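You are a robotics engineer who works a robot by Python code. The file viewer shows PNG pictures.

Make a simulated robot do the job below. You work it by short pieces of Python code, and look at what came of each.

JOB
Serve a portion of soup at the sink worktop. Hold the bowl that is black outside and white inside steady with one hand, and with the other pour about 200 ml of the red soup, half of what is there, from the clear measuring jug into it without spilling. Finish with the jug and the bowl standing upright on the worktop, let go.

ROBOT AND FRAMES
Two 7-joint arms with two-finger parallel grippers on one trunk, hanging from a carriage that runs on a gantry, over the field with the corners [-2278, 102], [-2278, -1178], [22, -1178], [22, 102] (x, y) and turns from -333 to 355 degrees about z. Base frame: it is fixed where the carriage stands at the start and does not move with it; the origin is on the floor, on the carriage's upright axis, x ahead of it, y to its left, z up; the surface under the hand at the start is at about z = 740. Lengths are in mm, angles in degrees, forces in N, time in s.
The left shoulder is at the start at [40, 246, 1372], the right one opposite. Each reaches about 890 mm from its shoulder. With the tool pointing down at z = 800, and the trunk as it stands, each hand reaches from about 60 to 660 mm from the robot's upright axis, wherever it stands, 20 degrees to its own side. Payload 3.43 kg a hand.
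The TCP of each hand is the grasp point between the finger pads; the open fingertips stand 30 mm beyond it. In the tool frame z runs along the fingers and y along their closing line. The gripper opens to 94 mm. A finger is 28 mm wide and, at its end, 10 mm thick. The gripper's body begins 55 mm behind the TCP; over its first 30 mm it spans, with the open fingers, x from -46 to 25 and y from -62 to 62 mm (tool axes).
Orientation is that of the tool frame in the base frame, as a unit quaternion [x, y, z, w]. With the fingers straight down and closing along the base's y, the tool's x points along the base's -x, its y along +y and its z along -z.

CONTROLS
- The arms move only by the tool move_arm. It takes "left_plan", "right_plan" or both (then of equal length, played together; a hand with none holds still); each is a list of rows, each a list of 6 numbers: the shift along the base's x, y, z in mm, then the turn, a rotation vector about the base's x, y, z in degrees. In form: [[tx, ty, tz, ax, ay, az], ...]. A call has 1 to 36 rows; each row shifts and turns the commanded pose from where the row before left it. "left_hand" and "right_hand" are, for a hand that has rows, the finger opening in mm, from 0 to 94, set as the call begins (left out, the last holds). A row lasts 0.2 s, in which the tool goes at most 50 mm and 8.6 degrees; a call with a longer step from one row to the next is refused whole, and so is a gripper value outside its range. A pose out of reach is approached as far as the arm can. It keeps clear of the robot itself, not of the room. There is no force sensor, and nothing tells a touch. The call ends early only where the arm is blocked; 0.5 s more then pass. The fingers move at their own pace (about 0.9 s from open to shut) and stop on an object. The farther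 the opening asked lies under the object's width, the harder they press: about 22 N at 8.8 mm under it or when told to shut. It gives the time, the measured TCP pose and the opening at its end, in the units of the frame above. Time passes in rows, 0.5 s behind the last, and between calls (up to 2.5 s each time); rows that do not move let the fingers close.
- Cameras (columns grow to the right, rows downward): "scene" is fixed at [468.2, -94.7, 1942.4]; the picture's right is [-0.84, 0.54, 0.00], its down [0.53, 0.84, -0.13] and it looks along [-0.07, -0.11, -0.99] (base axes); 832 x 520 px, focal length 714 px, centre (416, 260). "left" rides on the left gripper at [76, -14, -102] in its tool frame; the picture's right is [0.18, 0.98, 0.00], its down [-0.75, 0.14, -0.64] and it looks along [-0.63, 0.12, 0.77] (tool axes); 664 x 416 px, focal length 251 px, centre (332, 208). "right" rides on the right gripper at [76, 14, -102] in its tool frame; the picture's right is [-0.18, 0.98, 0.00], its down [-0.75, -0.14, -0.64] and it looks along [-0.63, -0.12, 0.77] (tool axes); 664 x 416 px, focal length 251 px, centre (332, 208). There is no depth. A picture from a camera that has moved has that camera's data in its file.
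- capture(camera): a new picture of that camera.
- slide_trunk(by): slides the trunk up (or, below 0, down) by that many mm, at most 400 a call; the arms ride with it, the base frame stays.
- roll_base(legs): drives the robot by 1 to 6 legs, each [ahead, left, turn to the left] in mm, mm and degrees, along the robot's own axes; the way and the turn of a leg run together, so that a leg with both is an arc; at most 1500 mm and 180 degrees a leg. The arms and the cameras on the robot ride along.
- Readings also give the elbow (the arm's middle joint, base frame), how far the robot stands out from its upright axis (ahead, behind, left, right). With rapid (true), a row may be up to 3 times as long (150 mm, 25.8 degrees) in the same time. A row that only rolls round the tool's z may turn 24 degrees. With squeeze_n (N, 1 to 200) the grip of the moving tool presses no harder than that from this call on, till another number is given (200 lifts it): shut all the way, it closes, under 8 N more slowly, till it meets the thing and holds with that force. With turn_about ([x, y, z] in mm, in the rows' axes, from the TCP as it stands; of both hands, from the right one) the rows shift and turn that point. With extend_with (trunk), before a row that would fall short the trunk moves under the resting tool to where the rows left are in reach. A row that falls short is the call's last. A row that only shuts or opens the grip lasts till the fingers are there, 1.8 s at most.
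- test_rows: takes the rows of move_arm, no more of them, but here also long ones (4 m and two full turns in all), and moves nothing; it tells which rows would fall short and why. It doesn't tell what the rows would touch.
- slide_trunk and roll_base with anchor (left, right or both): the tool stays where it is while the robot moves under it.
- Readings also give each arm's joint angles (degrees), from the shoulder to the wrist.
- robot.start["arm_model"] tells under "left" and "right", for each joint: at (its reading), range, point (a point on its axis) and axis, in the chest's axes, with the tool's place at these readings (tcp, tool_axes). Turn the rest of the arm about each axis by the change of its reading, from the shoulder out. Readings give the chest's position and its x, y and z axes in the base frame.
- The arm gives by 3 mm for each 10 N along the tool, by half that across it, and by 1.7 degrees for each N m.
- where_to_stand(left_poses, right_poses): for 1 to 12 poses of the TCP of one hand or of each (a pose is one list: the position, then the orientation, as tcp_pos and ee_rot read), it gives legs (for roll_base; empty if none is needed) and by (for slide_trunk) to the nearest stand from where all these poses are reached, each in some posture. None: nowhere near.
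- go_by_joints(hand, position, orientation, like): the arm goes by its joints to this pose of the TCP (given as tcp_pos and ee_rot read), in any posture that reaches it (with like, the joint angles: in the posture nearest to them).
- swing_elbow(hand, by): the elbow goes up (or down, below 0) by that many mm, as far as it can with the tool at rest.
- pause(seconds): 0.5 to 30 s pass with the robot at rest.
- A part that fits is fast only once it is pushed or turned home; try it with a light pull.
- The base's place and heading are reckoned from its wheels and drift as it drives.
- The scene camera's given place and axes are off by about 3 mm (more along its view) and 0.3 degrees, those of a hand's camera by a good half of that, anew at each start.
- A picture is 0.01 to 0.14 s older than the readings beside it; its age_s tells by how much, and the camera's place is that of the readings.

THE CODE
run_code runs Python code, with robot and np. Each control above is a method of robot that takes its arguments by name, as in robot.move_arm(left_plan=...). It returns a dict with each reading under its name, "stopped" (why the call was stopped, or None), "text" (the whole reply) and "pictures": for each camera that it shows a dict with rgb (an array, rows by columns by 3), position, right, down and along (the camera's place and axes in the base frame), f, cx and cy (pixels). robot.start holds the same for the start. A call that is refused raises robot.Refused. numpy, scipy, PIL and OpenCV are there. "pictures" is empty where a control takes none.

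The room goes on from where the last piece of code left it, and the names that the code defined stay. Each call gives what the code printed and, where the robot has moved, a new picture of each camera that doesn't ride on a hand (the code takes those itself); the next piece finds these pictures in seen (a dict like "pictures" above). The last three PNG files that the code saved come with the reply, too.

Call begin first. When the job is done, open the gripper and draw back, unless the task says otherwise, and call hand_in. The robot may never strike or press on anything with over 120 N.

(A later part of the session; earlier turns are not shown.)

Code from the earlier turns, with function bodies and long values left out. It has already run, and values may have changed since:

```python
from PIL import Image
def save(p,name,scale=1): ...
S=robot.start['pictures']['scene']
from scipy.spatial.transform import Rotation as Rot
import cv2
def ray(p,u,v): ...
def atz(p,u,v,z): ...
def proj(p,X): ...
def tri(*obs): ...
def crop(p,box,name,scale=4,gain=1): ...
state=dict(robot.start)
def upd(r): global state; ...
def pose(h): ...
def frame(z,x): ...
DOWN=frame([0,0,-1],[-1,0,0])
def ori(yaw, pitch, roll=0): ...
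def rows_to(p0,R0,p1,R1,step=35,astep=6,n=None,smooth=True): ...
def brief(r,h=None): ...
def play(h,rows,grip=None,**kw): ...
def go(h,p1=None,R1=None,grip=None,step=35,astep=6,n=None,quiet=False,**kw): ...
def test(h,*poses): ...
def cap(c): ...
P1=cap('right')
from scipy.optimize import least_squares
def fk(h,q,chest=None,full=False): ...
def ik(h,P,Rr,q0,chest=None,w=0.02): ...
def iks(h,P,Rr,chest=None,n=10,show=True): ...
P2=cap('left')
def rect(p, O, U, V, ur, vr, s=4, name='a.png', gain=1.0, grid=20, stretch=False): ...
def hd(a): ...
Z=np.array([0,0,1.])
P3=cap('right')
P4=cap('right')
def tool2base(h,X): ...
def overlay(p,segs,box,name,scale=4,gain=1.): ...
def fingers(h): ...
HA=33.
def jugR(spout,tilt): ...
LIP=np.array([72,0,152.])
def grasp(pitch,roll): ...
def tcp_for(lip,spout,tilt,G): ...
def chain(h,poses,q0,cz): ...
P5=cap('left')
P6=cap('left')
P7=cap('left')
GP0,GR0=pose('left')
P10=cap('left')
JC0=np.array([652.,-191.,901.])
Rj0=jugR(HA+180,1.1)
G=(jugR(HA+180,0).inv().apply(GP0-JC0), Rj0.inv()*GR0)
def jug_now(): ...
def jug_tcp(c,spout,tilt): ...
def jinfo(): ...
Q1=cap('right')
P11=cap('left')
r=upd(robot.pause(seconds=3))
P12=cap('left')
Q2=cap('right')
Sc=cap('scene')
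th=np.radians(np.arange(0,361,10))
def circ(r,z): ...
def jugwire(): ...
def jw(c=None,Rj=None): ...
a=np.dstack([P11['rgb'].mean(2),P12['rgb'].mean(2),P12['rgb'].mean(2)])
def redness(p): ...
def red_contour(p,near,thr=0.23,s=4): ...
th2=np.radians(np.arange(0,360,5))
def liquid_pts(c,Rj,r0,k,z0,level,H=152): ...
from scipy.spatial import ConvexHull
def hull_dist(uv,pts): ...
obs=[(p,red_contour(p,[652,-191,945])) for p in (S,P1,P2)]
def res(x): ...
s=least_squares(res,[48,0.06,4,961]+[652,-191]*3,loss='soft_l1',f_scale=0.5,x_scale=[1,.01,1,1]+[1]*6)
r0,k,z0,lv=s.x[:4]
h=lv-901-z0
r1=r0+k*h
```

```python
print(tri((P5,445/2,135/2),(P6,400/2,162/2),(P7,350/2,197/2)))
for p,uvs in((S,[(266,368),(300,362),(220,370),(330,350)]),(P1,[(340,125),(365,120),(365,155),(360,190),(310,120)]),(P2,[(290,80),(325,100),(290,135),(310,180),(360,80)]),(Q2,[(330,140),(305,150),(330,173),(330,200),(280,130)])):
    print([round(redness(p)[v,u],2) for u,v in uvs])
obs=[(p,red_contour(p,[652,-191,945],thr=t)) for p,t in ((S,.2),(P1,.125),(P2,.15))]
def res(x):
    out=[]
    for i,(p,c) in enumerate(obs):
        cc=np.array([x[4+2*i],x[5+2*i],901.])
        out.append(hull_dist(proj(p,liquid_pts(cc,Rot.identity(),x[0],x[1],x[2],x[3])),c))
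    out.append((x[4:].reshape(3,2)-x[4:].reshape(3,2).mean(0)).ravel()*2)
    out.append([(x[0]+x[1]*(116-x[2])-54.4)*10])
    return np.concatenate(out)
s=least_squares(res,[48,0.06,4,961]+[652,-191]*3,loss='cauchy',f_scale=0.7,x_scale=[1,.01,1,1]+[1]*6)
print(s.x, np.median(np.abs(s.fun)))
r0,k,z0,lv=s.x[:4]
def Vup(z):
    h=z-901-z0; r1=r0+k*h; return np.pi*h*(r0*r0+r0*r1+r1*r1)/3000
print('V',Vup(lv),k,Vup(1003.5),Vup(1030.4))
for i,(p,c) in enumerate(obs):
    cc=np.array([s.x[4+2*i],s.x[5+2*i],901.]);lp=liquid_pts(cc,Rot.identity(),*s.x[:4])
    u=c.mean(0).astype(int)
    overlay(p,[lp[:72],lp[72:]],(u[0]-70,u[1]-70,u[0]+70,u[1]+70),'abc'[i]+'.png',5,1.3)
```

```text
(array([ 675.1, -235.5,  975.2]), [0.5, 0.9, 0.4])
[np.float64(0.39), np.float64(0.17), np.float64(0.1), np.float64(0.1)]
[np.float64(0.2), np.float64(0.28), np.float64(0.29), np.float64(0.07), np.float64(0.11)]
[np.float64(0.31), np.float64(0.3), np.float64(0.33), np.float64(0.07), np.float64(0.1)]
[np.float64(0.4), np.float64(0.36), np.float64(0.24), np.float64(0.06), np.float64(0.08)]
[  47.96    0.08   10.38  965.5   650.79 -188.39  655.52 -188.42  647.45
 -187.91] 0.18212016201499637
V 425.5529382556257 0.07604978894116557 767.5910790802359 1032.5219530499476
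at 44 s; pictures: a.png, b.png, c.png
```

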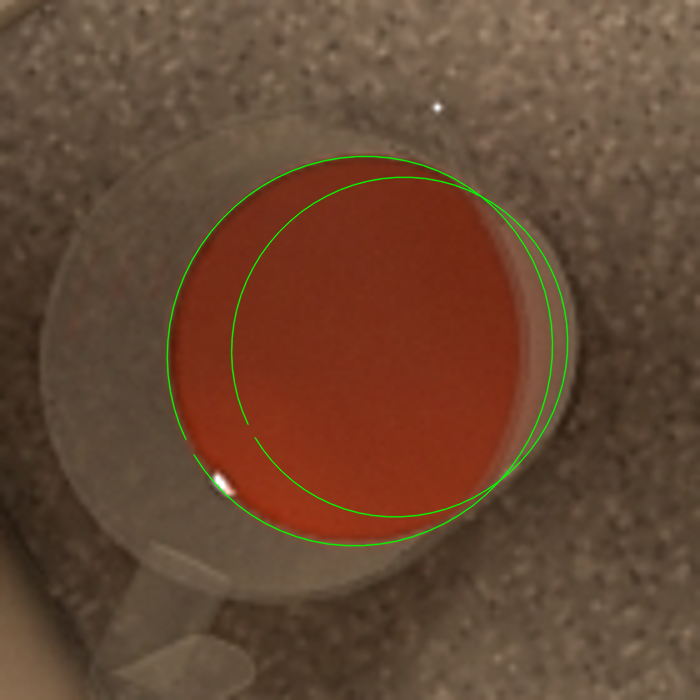

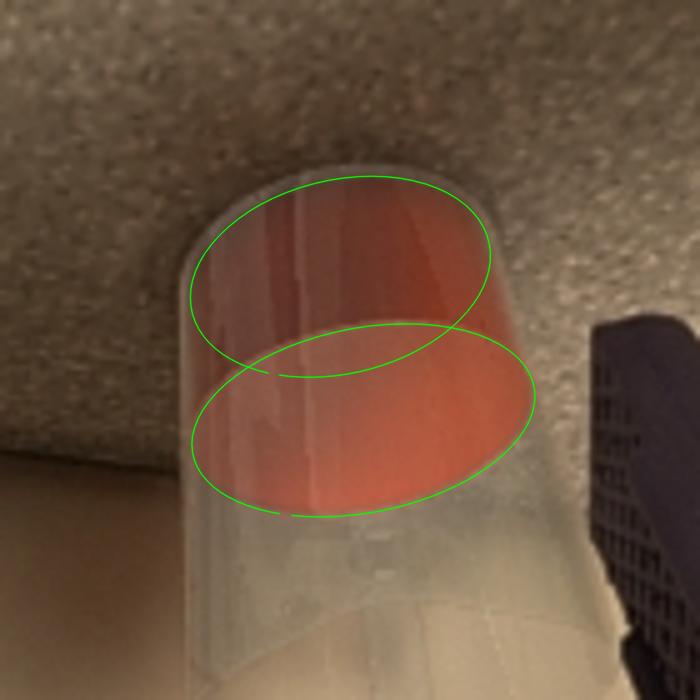

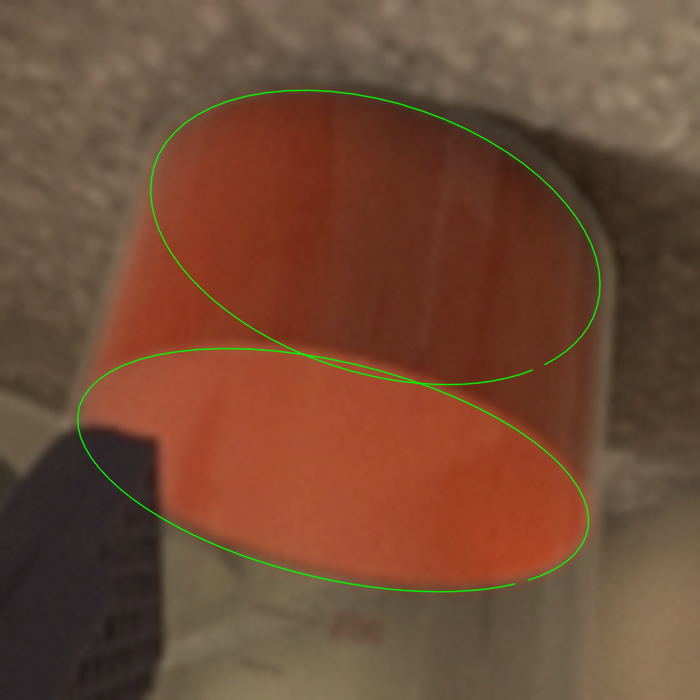

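```python
JM=(47.6,0.064,9.5)
gx,gy=np.meshgrid(np.arange(-60,60,1.)+.5,np.arange(-60,60,1.)+.5); gr=np.hypot(gx,gy)
gzb=np.maximum(JM[2],JM[2]+(gr-JM[0])/JM[1]); gok=gzb<153
def Vjug(c,Rj,level):
    n=Rj.inv().apply(Z); zt=(level-c[2]-n[0]*gx-n[1]*gy)/n[2]
    return float((np.clip(np.minimum(zt,153)-gzb,0,None)*gok).sum()/1000)
MK=np.array([[676.8,-239.6,1030.4],[675.8,-238.5,1003.5],[675.0,-236.8,975.2]])
MKj=jugR(HA+180,0).inv().apply(MK-np.array([651,-189,901.]))
def circ2(r,z): return np.c_[r*np.cos(th2),r*np.sin(th2),np.full_like(th2,z)]
c0,Rj0=jug_now()
obs=[(p,red_contour(p,c0+[0,0,40],thr=t)) for p,t in ((Sc,.22),(Q2,.17))]
silQ=np.array([[117,842],[655,818],[300,843],[520,826],[120,600],[620,600],[128,350]])/6+[270,100]
mk=np.array([[555,456],[546,338],[546,190]])/3
def posefrom(x): return c0+x[:3],Rot.from_rotvec(x[3:6],degrees=True)*Rj0
def res(x):
    c,Rj=posefrom(x);out=[]
    for i,(p,cc) in enumerate(obs):
        off=x[7+3*i:10+3*i]
        out.append(hull_dist(proj(p,liquid_pts(c,Rj,*JM,x[6])+off),cc)*0.5)
    out.append(hull_dist(proj(Q2,x[10:13]+c+Rj.apply(np.r_[circ2(59.3,153),circ2(50,4)])),silQ)*3)
    out.append((proj(P12,c+Rj.apply(MKj))-mk).ravel()*2)
    out.append(x[7:13]/2.)
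    b=pose('left')[1].inv().apply(c+Rj.apply([-96.3,0,112])-pose('left')[0])
    out.append([b[1]/0.7,b[2]/3])
    return np.concatenate(out)
s=least_squares(res,[0,0,-5,0,0,0,1000]+[0]*6,loss='soft_l1',f_scale=1)
c,Rj=posefrom(s.x);print(s.x,c,Rj.as_euler('ZYX',degrees=True),'V',Vjug(c,Rj,s.x[6]),np.median(np.abs(s.fun)),s.fun[-14:-8]/2)
overlay(Q2,[w+s.x[10:13] for w in jw(c,Rj)],(270,100,430,260),'a.png',6,1.5)
overlay(Sc,[w+s.x[7:10] for w in jw(c,Rj)],(250,250,410,430),'b.png',6,1.6)
overlay(P12,jw(c,Rj)[3:4]+[c+Rj.apply(MKj),liquid_pts(c,Rj,*JM,s.x[6])[72:],c+Rj.apply(circ2(58,153)[10:50])],(0,0,450,260),'c.png',3,1.6)
for t in range(60,86,2):
    Rt=jugR(0,t); print(t,[round(Vjug(np.zeros(3),Rt,Rt.apply([rl,0,153])[2])) for rl in (56.8,62,70)],end='; ')
```

```text
[ -1.64   6.25 -12.82   4.15   1.42   1.89 994.6    1.24   1.43   1.09
   1.85   2.06   5.22] [ 537.54 -176.03  931.42] [-141.49    0.9    -4.28] V 411.9443575640457 0.20271423511230857 [-1.86  0.44  0.42 -0.38  0.14  0.1 ]
60 [397, 336, 252]; 62 [353, 293, 211]; 64 [311, 252, 174]; 66 [270, 213, 140]; 68 [232, 177, 108]; 70 [195, 143, 80]; 72 [161, 111, 55]; 74 [128, 83, 35]; 76 [99, 58, 18]; 78 [72, 36, 6]; 80 [48, 18, 1]; 82 [27, 5, 0]; 84 [11, 0, 0];
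at 44 s; pictures: a.png, b.png, c.png
```

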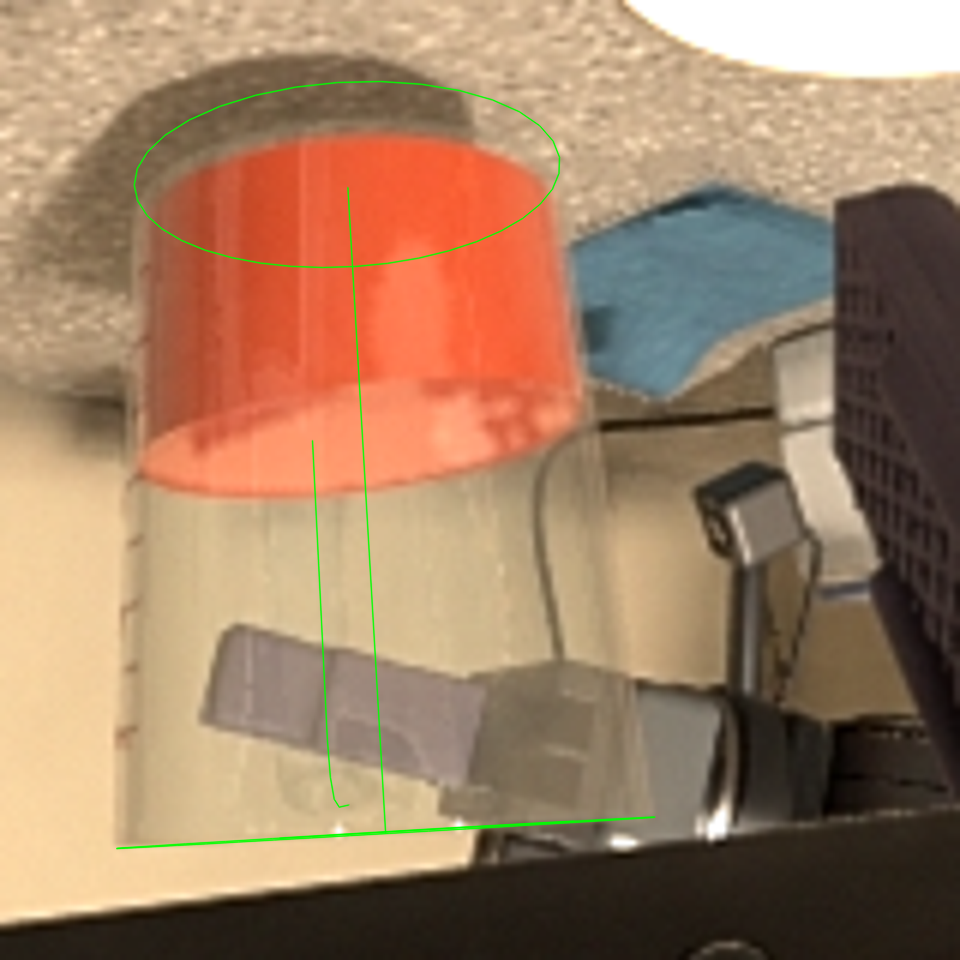

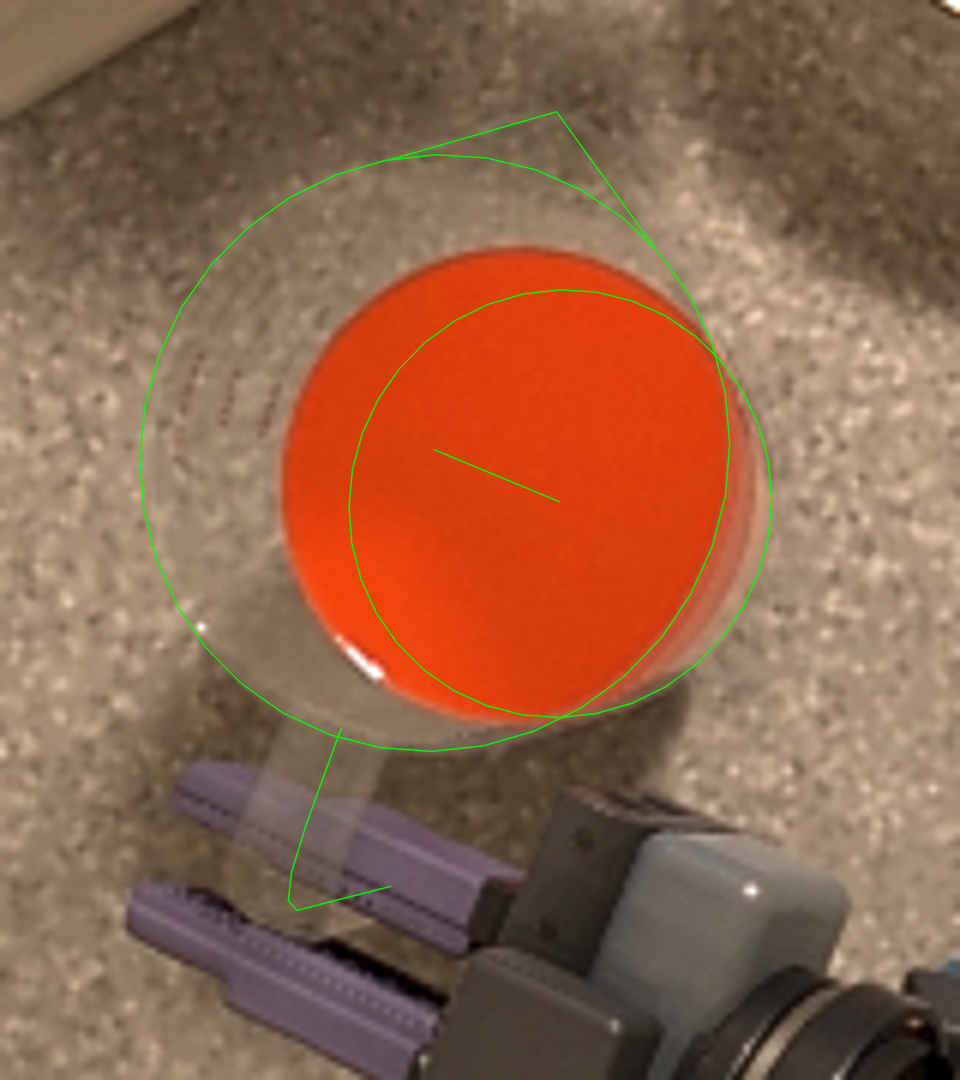

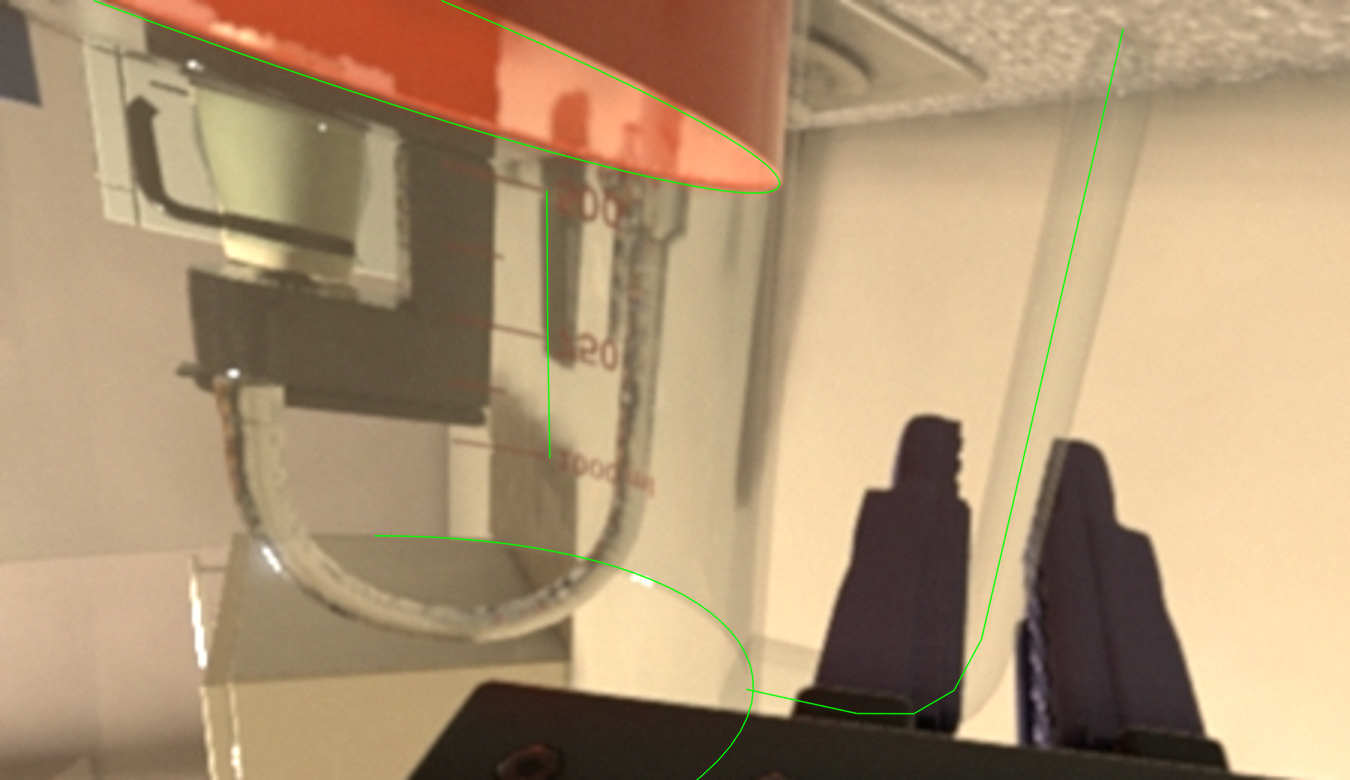

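```python
pL,RL=pose('left'); G=(Rj.inv().apply(pL-c),Rj.inv()*RL); print(G[0]); jinfo()
G1=G
# bowl rim from right-camera pictures: outer silhouette / top edge points picked on the rectified images
def on_plane(O,U,u,v): return np.array(O,float)+U*u+Z*v
pts4=[proj(P4,on_plane([335,-249,0],hd(0),(x-500)/5,1020-y/5)) for x,y in[(140,232),(200,172),(300,146),(470,132),(650,145),(800,177),(913,258),(850,310),(720,343),(560,350),(400,340),(250,310),(165,270)]]
pts3=[proj(P3,on_plane([335,-249,0],hd(-20),(x-500)/5,1020-y/5)) for x,y in[(420,110),(560,98),(720,112),(840,165),(893,235),(840,315),(720,375),(560,408),(420,414)]]
ptsq=np.array([[731,160],[745,195],[790,220],[850,223],[950,203],[1070,152],[1180,80],[1260,8],[750,100],[800,30]])/2
def rimres(x):
    C=circ2(x[3],0)+x[:3]
    return np.concatenate([hull_dist(proj(p,C),np.array(u)) for p,u in((P4,pts4),(P3,pts3),(Q1,ptsq))])
s=least_squares(rimres,[337,-249,976,74],loss='soft_l1');print(s.x,np.abs(s.fun).mean())
BR=s.x.copy()
def bowl_grip(a,lean=13,pitch=15,depth=0,C=None):
    C=BR if C is None else C
    # a: bearing of the pinch from the bowl's centre; tool y points inward
    Rr=Rot.from_euler('z',a+90,degrees=True)*Rot.from_euler('x',lean,degrees=True)*Rot.from_euler('y',-pitch,degrees=True)*DOWN
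    P=C[:3]+hd(a)*(C[3]-0.5)+Rr.apply([0,0,depth])
    return P,Rr
for a in(-70,-90,-110):
    P,Rr=bowl_grip(a,depth=-6);print(a,P,Rr.apply([0,0,1]),Rr.apply([1,0,0]));iks('right',P,Rr,n=6)
```

```text
[-96.17   1.21 115.89]
jug [ 537.5 -176.   931.4] yaw,tilt,side [-141.5    0.9   -4.3] lip [ 486.4 -231.2 1081.8]
[ 339.47 -242.8   975.12   75.99] 0.5467674648416971
-70 [ 364.28 -315.5   980.76] [ 0.17  0.29 -0.94] [-0.93 -0.28 -0.25]
[ 78.  84. -83. 131. -68.   0. 118.] margin 13 elbow [ 104. -580. 1250.]
[-27. 110.  10. 133. -45.   5. 122.] margin 11 elbow [ 122. -562. 1354.]
[131.  -7. 140. 132.  53.   3. 143.] margin 7 elbow [ 311. -226. 1463.]
-90 [ 337.92 -319.6   980.76] [ 0.26  0.22 -0.94] [-0.97  0.06 -0.25]
[ 51.  89. -57. 140. -67.  -8. 140.] margin 4 elbow [  74. -584. 1253.]
[-13. 104.  -1. 140. -50.  -6. 142.] margin 4 elbow [  89. -575. 1332.]
-110 [ 311.75 -314.43  980.76] [ 0.32  0.12 -0.94] [-0.89  0.39 -0.25]
at 44 s; pictures: none, as the robot has not moved
```

```python
BC=np.array([337.5,-247.,975.5,75.])
LIP=np.array([69,0,153.])
def jug_pose_lip(lip,spout,tilt):
    Rj=jugR(spout,tilt); return np.array(lip)-Rj.apply(LIP),Rj
def pour_tcp(lip,spout,tilt):
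    c,Rj=jug_pose_lip(lip,spout,tilt); return c+Rj.apply(G[0]),Rj*G[1]
for cz in(1300,1340,1380):
  for sp in(-142,-155):
    ps=[jug_tcp([540,-180,945],sp,0)]
    for t,back,zl in((20,70,1085),(45,35,1035),(58,22,1015),(72,22,1008)):
        ps.append(pour_tcp(np.r_[BC[:2],zl]-hd(sp)*back,sp,t))
    print('cz',cz,'sp',sp)
    for q,e,m,pt in chain('left',ps,state['left_joint angles'],cz): print('  ',q.round(0),round(e,1),round(m),pt[3].round(0),pt[5].round(0))
  for a,pi in((-70,15),(-80,5),(-90,5)):
    q,e,m,pt=chain('right',[bowl_grip(a,pitch=pi,depth=-6,C=BC)],state['right_joint angles'],cz)[0];print(' R',a,pi,q.round(0),round(e,1),round(m),pt[3].round(0),pt[5].round(0))
```

```text
cz 1300 sp -142
   [ 55.  19. -69.  86. -15. -13.  63.] 0.0 42 [ 316.  331. 1121.] [ 514.   30. 1112.]
   [ 44.  24. -60. 111. -18. -36.  41.] 0.0 33 [ 272.  362. 1080.] [ 409.   39. 1159.]
   [ 43.  19. -69. 117.   3. -51.   4.] 0.0 27 [ 273.  328. 1066.] [ 344.  -12. 1171.]
   [ 41.  13. -76. 118.  24. -55. -26.] 0.0 26 [ 268.  293. 1052.] [ 308.  -40. 1173.]
   [ 38.   5. -81. 118.  45. -55. -59.] 0.0 26 [ 256.  246. 1037.] [ 276.  -65. 1181.]
cz 1300 sp -155
   [ 63.  16. -74.  74. -20.   6.  64.] 0.0 39 [ 341.  310. 1154.] [ 562.   30. 1112.]
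   [ 55.  20. -65.  97. -24. -17.  45.] 0.0 43 [ 316.  335. 1121.] [ 471.   15. 1159.]
   [ 51.  18. -68. 108. -15. -34.  17.] 0.0 36 [ 304.  322. 1099.] [ 397.  -19. 1171.]
   [ 48.  15. -71. 112.  -5. -42.  -2.] 0.0 32 [ 297.  308. 1086.] [ 355.  -39. 1173.]
   [ 47.  12. -76. 115.   8. -47. -24.] 0.0 29 [ 293.  290. 1077.] [ 318.  -56. 1181.]
 R -70 15 [ 65.  84. -77. 129. -63.  -4. 114.] 0.0 15 [ 103. -580. 1278.] [ 330. -374. 1160.]
 R -80 5 [ 83.  80. -95. 128. -70.  -1. 127.] 0.0 14 [ 130. -574. 1287.] [ 341. -367. 1166.]
 R -90 5 [ 76.  83. -88. 131. -69.  -4. 137.] 0.0 13 [ 111. -578. 1283.] [ 320. -366. 1166.]
cz 1340 sp -142
   [ 51.  18. -69.  82. -13. -11.  58.] 0.0 41 [ 304.  322. 1140.] [ 514.   30. 1112.]
   [ 39.  24. -60. 108. -13. -32.  34.] 0.0 36 [ 253.  359. 1100.] [ 409.   39. 1159.]
   [ 37.  18. -69. 114.   9. -46.  -4.] 0.0 30 [ 247.  325. 1082.] [ 344.  -12. 1171.]
   [ 35.  13. -76. 115.  27. -49. -31.] 0.0 29 [ 239.  293. 1068.] [ 308.  -40. 1173.]
   [ 31.   6. -79. 115.  42. -48. -61.] 0.0 29 [ 221.  251. 1052.] [ 276.  -65. 1181.]
cz 1340 sp -155
   [ 58.  14. -72.  69. -20.   7.  58.] 0.0 37 [ 331.  298. 1171.] [ 562.   30. 1112.]
   [ 50.  19. -65.  94. -21. -15.  39.] 0.0 42 [ 302.  330. 1139.] [ 471.   15. 1159.]
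   [ 45.  17. -68. 105. -10. -31.  10.] 0.0 39 [ 284.  320. 1115.] [ 397.  -19. 1171.]
   [ 42.  15. -72. 109.  -0. -38. -10.] 0.0 35 [ 273.  306. 1099.] [ 355.  -39. 1173.]
   [ 40.  12. -76. 113.  12. -42. -32.] 0.0 31 [ 265.  289. 1088.] [ 318.  -56. 1181.]
 R -70 15 [ 54.  82. -74. 126. -58.  -8. 109.] 0.0 18 [ 108. -577. 1302.] [ 330. -374. 1160.]
 R -80 5 [ 72.  78. -90. 124. -66.  -5. 123.] 0.0 18 [ 134. -572. 1309.] [ 341. -367. 1166.]
 R -90 5 [ 64.  81. -84. 128. -64.  -9. 133.] 0.0 16 [ 116. -576. 1307.] [ 320. -366. 1166.]
cz 1380 sp -142
   [ 46.  16. -66.  77. -12.  -7.  52.] 0.0 39 [ 290.  309. 1158.] [ 514.   30. 1112.]
   [ 33.  22. -59. 105. -10. -29.  27.] 0.0 39 [ 231.  351. 1118.] [ 409.   39. 1159.]
   [ 32.  18. -70. 110.  12. -40.  -9.] 0.0 34 [ 225.  323. 1104.] [ 344.  -12. 1171.]
   [ 30.  13. -75. 111.  27. -42. -34.] 0.0 33 [ 213.  293. 1091.] [ 308.  -40. 1173.]
   [ 26.   7. -78. 112.  40. -41. -61.] 0.0 30 [ 194.  257. 1077.] [ 276.  -65. 1181.]
cz 1380 sp -155
   [ 55.  12. -72.  64. -19.  11.  54.] 0.0 35 [ 323.  286. 1195.] [ 562.   30. 1112.]
   [ 45.  18. -64.  90. -20. -13.  33.] 0.0 41 [ 285.  322. 1156.] [ 471.   15. 1159.]
   [ 41.  17. -69. 101.  -7. -27.   4.] 0.0 40 [ 266.  316. 1135.] [ 397.  -19. 1171.]
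   [ 37.  15. -72. 106.   3. -33. -16.] 0.0 38 [ 251.  304. 1119.] [ 355.  -39. 1173.]
   [ 35.  12. -75. 109.  14. -36. -37.] 0.0 35 [ 239.  288. 1107.] [ 318.  -56. 1181.]
 R -70 15 [ 45.  79. -71. 122. -53. -11. 105.] 0.0 22 [ 112. -574. 1322.] [ 330. -374. 1160.]
 R -80 5 [ 62.  76. -86. 120. -61.  -9. 119.] 0.0 23 [ 139. -568. 1329.] [ 341. -367. 1166.]
 R -90 5 [ 54.  79. -79. 124. -60. -12. 128.] 0.0 20 [ 120. -573. 1328.] [ 320. -366. 1166.]
at 44 s; pictures: none, as the robot has not moved
```

```python
r=upd(robot.slide_trunk(by=85,anchor='left'));brief(r)
PB,RB=bowl_grip(-82,lean=13,pitch=8,depth=-6,C=BC)
test('right',(PB-RB.apply([0,0,70]),RB),(PB,RB))
go('right',PB-RB.apply([0,0,70]),RB,grip=40)
Q3=cap('right');Sc=cap('scene');P13=cap('left')
overlay(Q3,[circ2(BC[3],0)+BC[:3]]+fingers('right'),(100,0,664,300),'a.png',2.5,1.2)
overlay(Sc,[circ2(BC[3],0)+BC[:3]]+fingers('right'),(320,70,510,270),'b.png',5,1.3)
def cmp(pa,pb,name):
    a=np.dstack([pa['rgb'].mean(2),pb['rgb'].mean(2),pb['rgb'].mean(2)])
    Image.fromarray(np.clip(a*1.6,0,255).astype(np.uint8)).crop((0,0,450,260)).resize((1350,780),Image.BICUBIC).save(name)
cmp(P12,P13,'c.png')
```

```text
left [616.7, -124.2, 1047.5] [0.355, 0.739, -0.282, 0.499] open 15.7 j [78.8, 16.5, -110.7, 81.0, 6.0, -11.6, 90.5] elb [364.3, 314.4, 1261.9]
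right [401.1, -341.1, 1145.1] [-0.427, 0.82, 0.175, 0.338] open 94.3 j [34.4, 104.9, -44.3, 129.0, -32.3, 20.1, 74.4] elb [24.9, -579.2, 1405.7]
t 46.2 stopped None chest [-0.7, -1.3, 1339.6]
every row is in reach
right [340.7, -339.2, 1048.4] [-0.059, 0.989, 0.117, 0.064] open 40.0 j [31.0, 84.1, -34.8, 131.5, -76.4, -0.8, 127.0] elb [87.8, -579.7, 1310.2]
t 49.1 stopped None chest [-0.7, -1.3, 1339.6]
at 49 s; pictures: scene, a.png, b.png, c.png
```

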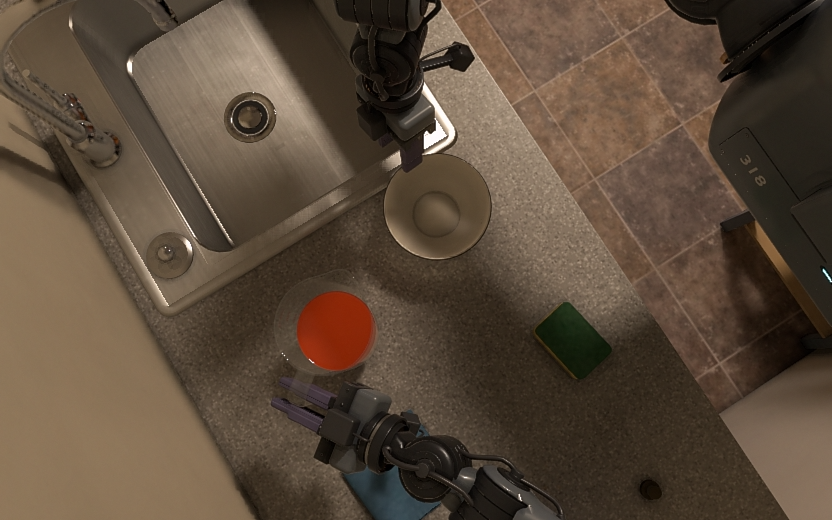

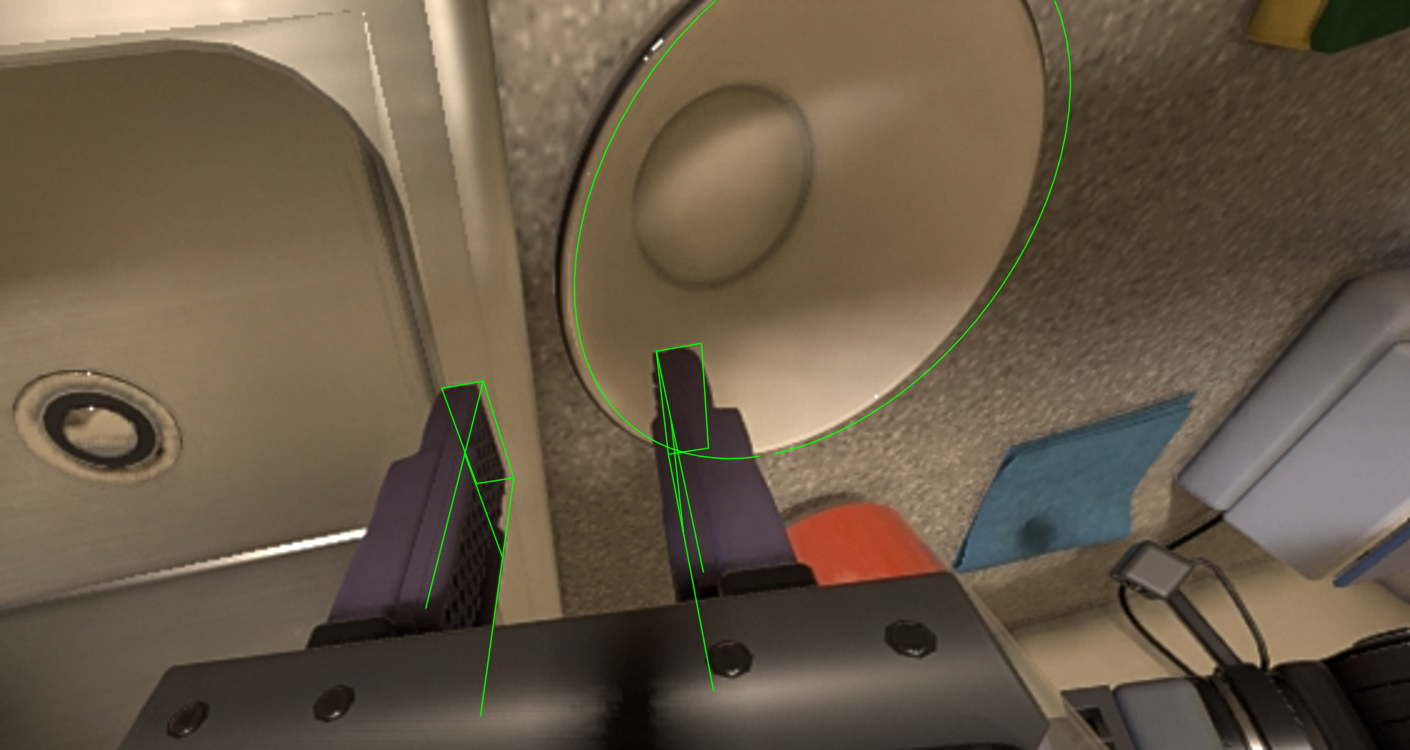

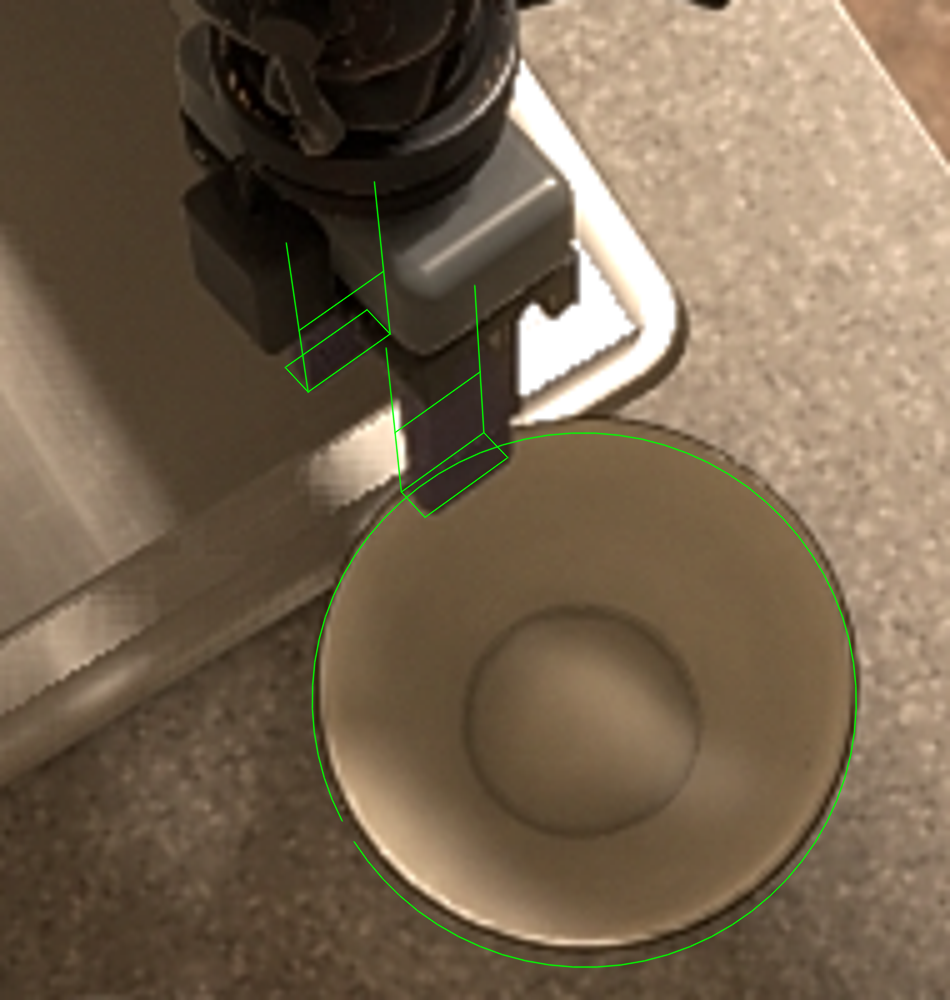

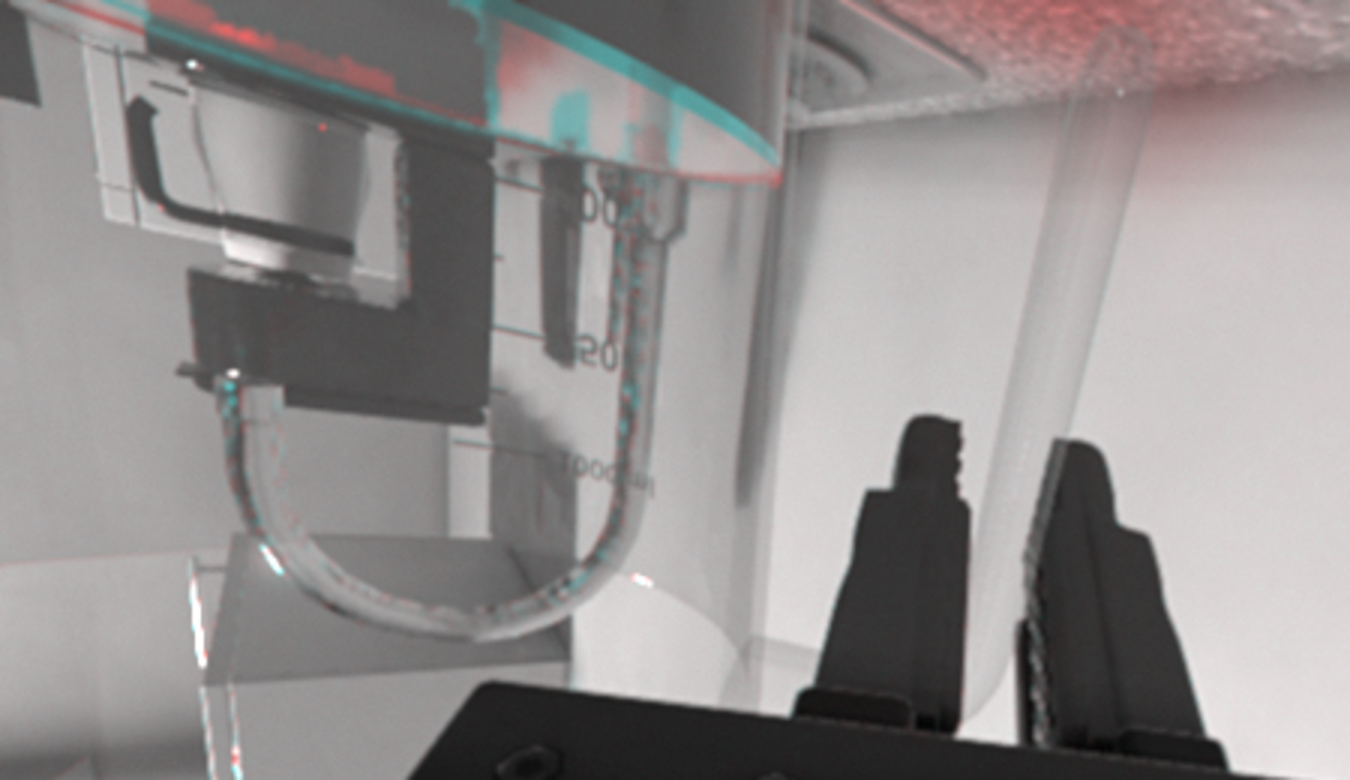

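```python
q3=np.array([[560,270],[572,190],[610,100],[690,10],[1030,15],[1044,100],[1025,200],[975,300],[900,385],[800,443],[575,360],[615,420]])/2.5+[100,0]
def rimres(x):
    C=circ2(x[3],0)+x[:3]
    return np.r_[np.concatenate([hull_dist(proj(p,C),np.array(u))*w for p,u,w in((P4,pts4,.3),(P3,pts3,.3),(Q3,q3,1))]),(x[3]-74.7)*3]
s=least_squares(rimres,[337,-249,976,74],loss='soft_l1');print(s.x,np.abs(s.fun).mean())
BC=np.array([335.5,-250.,976,74.7])
PB,RB=bowl_grip(-82,lean=14,pitch=8,depth=-10,C=BC); PB=PB-hd(-82)*1.5
print(PB)
go('right',PB-RB.apply([0,0,40]),RB,n=4)
go('right',PB,RB,n=6)
Q4=cap('right');Sc2=cap('scene')
overlay(Q4,[circ2(BC[3],0)+BC[:3]]+fingers('right'),(200,0,664,300),'a.png',3,1.2)
crop(Sc,(260,250,400,400),'b.png',7,1.7)
overlay(Sc,jw(),(260,250,400,400),'c.png',7,1.7)
```

```text
[ 336.5  -254.21  977.44   72.93] 0.6500864807920251
[ 344.57 -324.56  985.61]
right [340.2, -335.9, 1024.5] [-0.063, 0.988, 0.125, 0.059] open 40.0 j [28.6, 82.7, -36.7, 129.7, -73.7, -3.0, 124.6] elb [90.7, -579.5, 1298.5]
t 50.2 stopped None chest [-0.7, -1.3, 1339.6]
right [342.8, -322.7, 985.1] [-0.058, 0.989, 0.126, 0.058] open 40.0 j [25.8, 78.1, -39.6, 126.9, -71.3, -9.3, 122.8] elb [100.7, -571.0, 1269.8]
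t 51.7 stopped None chest [-0.8, -1.3, 1339.6]
at 52 s; pictures: scene, a.png, b.png, c.png
```

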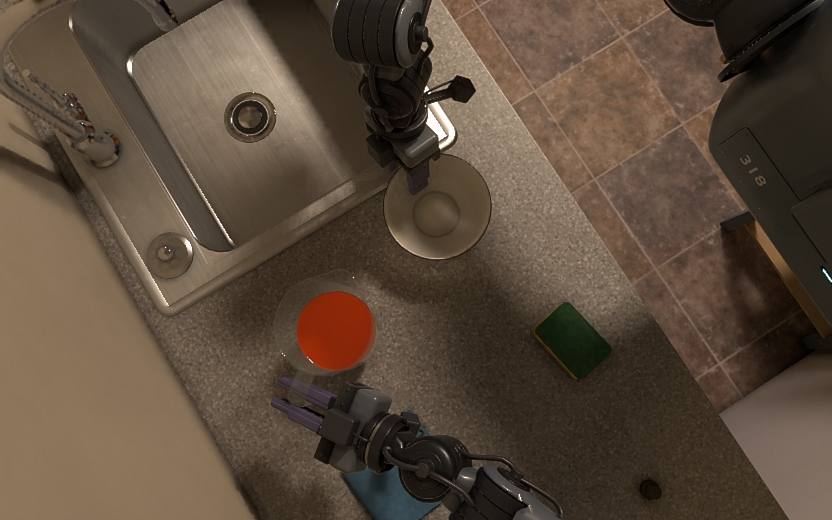

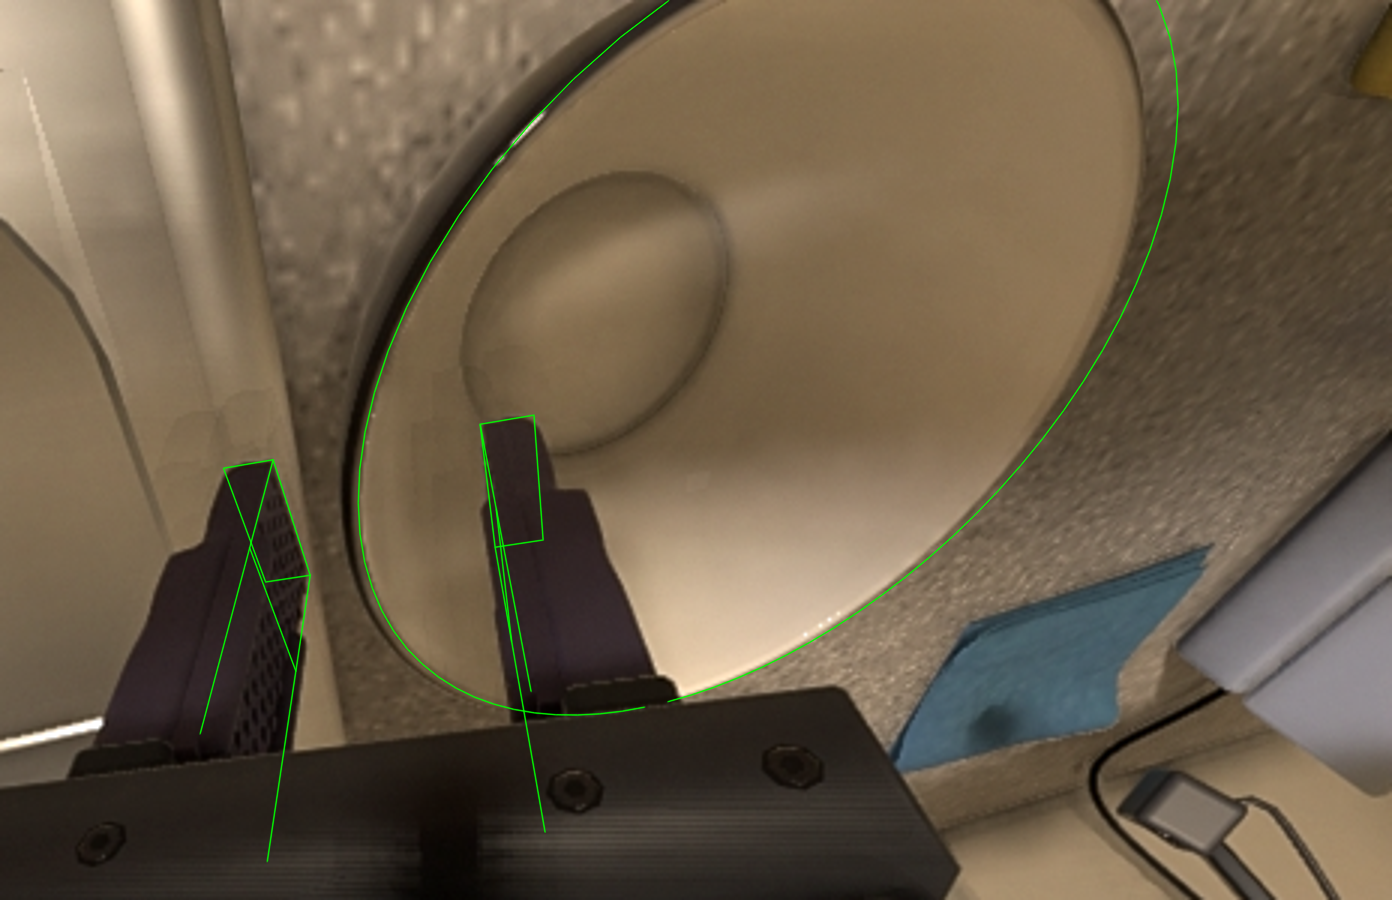

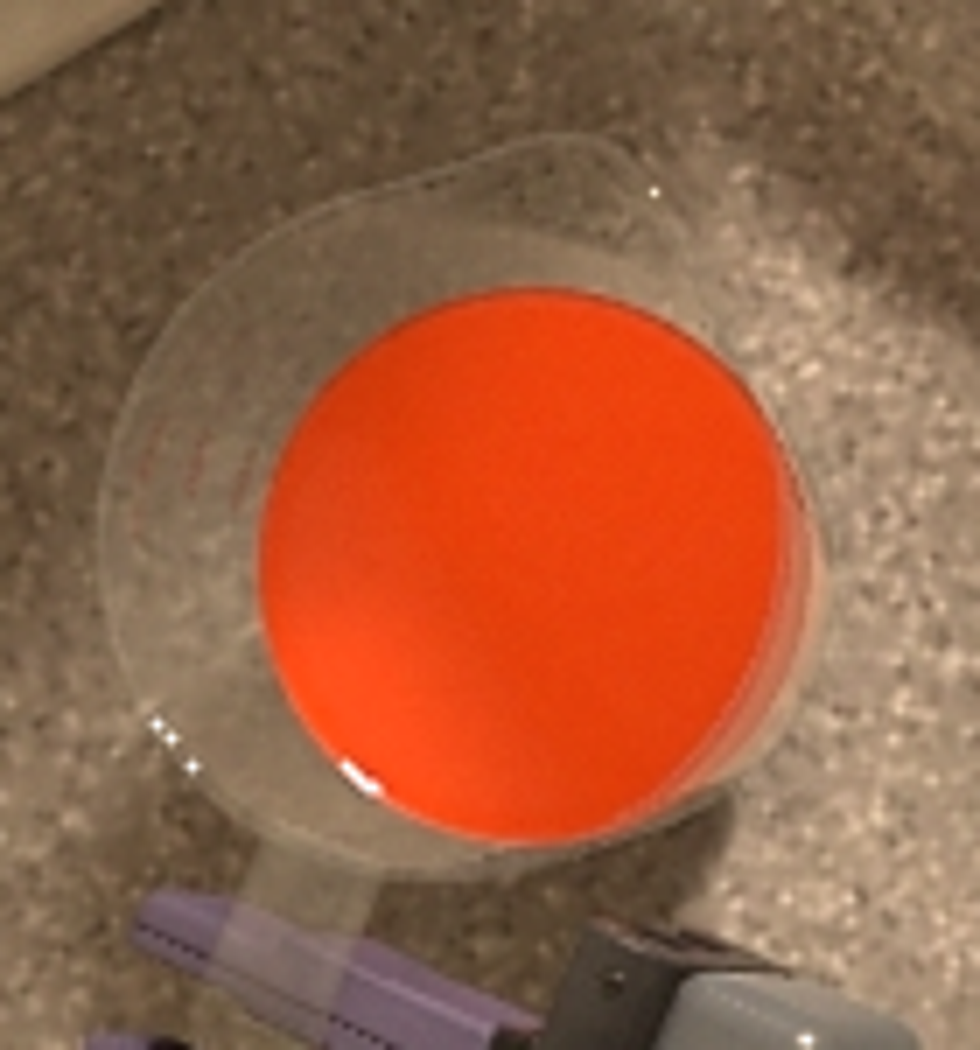

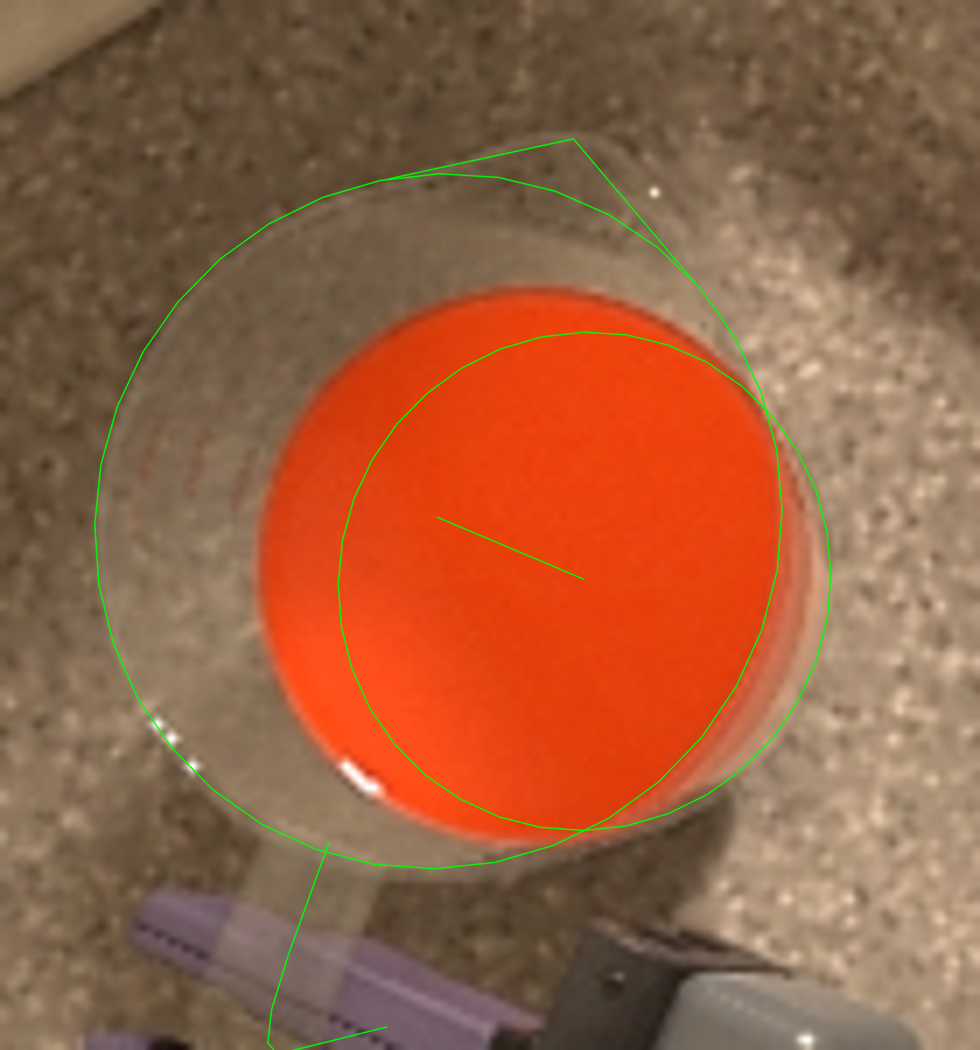

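```python
q4=np.array([(343,500),(350,580),(400,660),(470,712),(700,690),(850,610),(1000,485),(1100,345),(1142,180),(1135,70),(1105,0)])/3+[200,0]
q4i=np.array([(372,400),(440,255),(540,125),(720,0),(357,500),(400,645)])/3+[200,0]
def rimres(x):
    C=circ2(x[3],0)+x[:3]
    return np.r_[hull_dist(proj(Q4,C),q4),hull_dist(proj(Q3,C),q3),hull_dist(proj(Q4,circ2(x[3]-x[4],0)+x[:3]+[0,0,1]),q4i)]
s=least_squares(rimres,[337,-249,976,74,2],loss='soft_l1');print(s.x,np.abs(s.fun).mean())
pR,RR=pose('right')
C=RR.inv().apply(circ2(s.x[3]-2,0)+s.x[:3]-pR); print(C[(np.abs(C[:,0])<16)&(C[:,1]<40)])
C=RR.inv().apply(circ2(BC[3]-2,0)+[334.5,-249.5,976]-pR); print(C[(np.abs(C[:,0])<16)&(C[:,1]<40)])
```

```text
[ 336.15 -254.48  977.31   72.83    1.19] 0.9916350504139542
[[ 13.89  -2.47   5.61]
 [  7.83  -3.53   6.16]
 [  1.71  -4.07   6.84]
 [ -4.42  -4.09   7.66]
 [-10.5   -3.58   8.61]]
[[ 15.54   0.43   7.48]
 [  9.31  -0.65   8.05]
 [  3.04  -1.2    8.75]
 [ -3.25  -1.22   9.59]
 [ -9.5   -0.7   10.56]
 [-15.65   0.35  11.66]]
at 52 s; pictures: none, as the robot has not moved
```

```python
d=RR.apply([0,-2,1.0])
r=play('right',[list(np.r_[d/2,0,0,0])]*2+[[0]*6]*2,grip=16)
r=play('right',[[0]*6]*8,grip=0,squeeze_n=12);brief(r)
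Q5=cap('right');Sc2=cap('scene')
overlay(Q5,[circ2(s.x[3],0)+s.x[:3]],(200,0,664,300),'a.png',3,1.2)
overlay(Sc2,[circ2(74.7,0)+[334.5,-249.5,976]],(360,120,510,270),'b.png',6,1.3)
```

```text
left [618.0, -124.6, 1048.6] [0.355, 0.739, -0.282, 0.499] open 15.7 j [78.8, 16.5, -110.7, 81.1, 6.0, -11.6, 90.6] elb [366.7, 315.1, 1266.0]
right [344.4, -323.0, 984.3] [-0.058, 0.989, 0.125, 0.058] open 11.9 j [25.8, 78.1, -39.6, 126.5, -71.4, -9.2, 122.5] elb [100.7, -571.0, 1269.8]
t 55.0 stopped None chest [-0.7, -1.3, 1339.6]
at 55 s; pictures: scene, a.png, b.png
```

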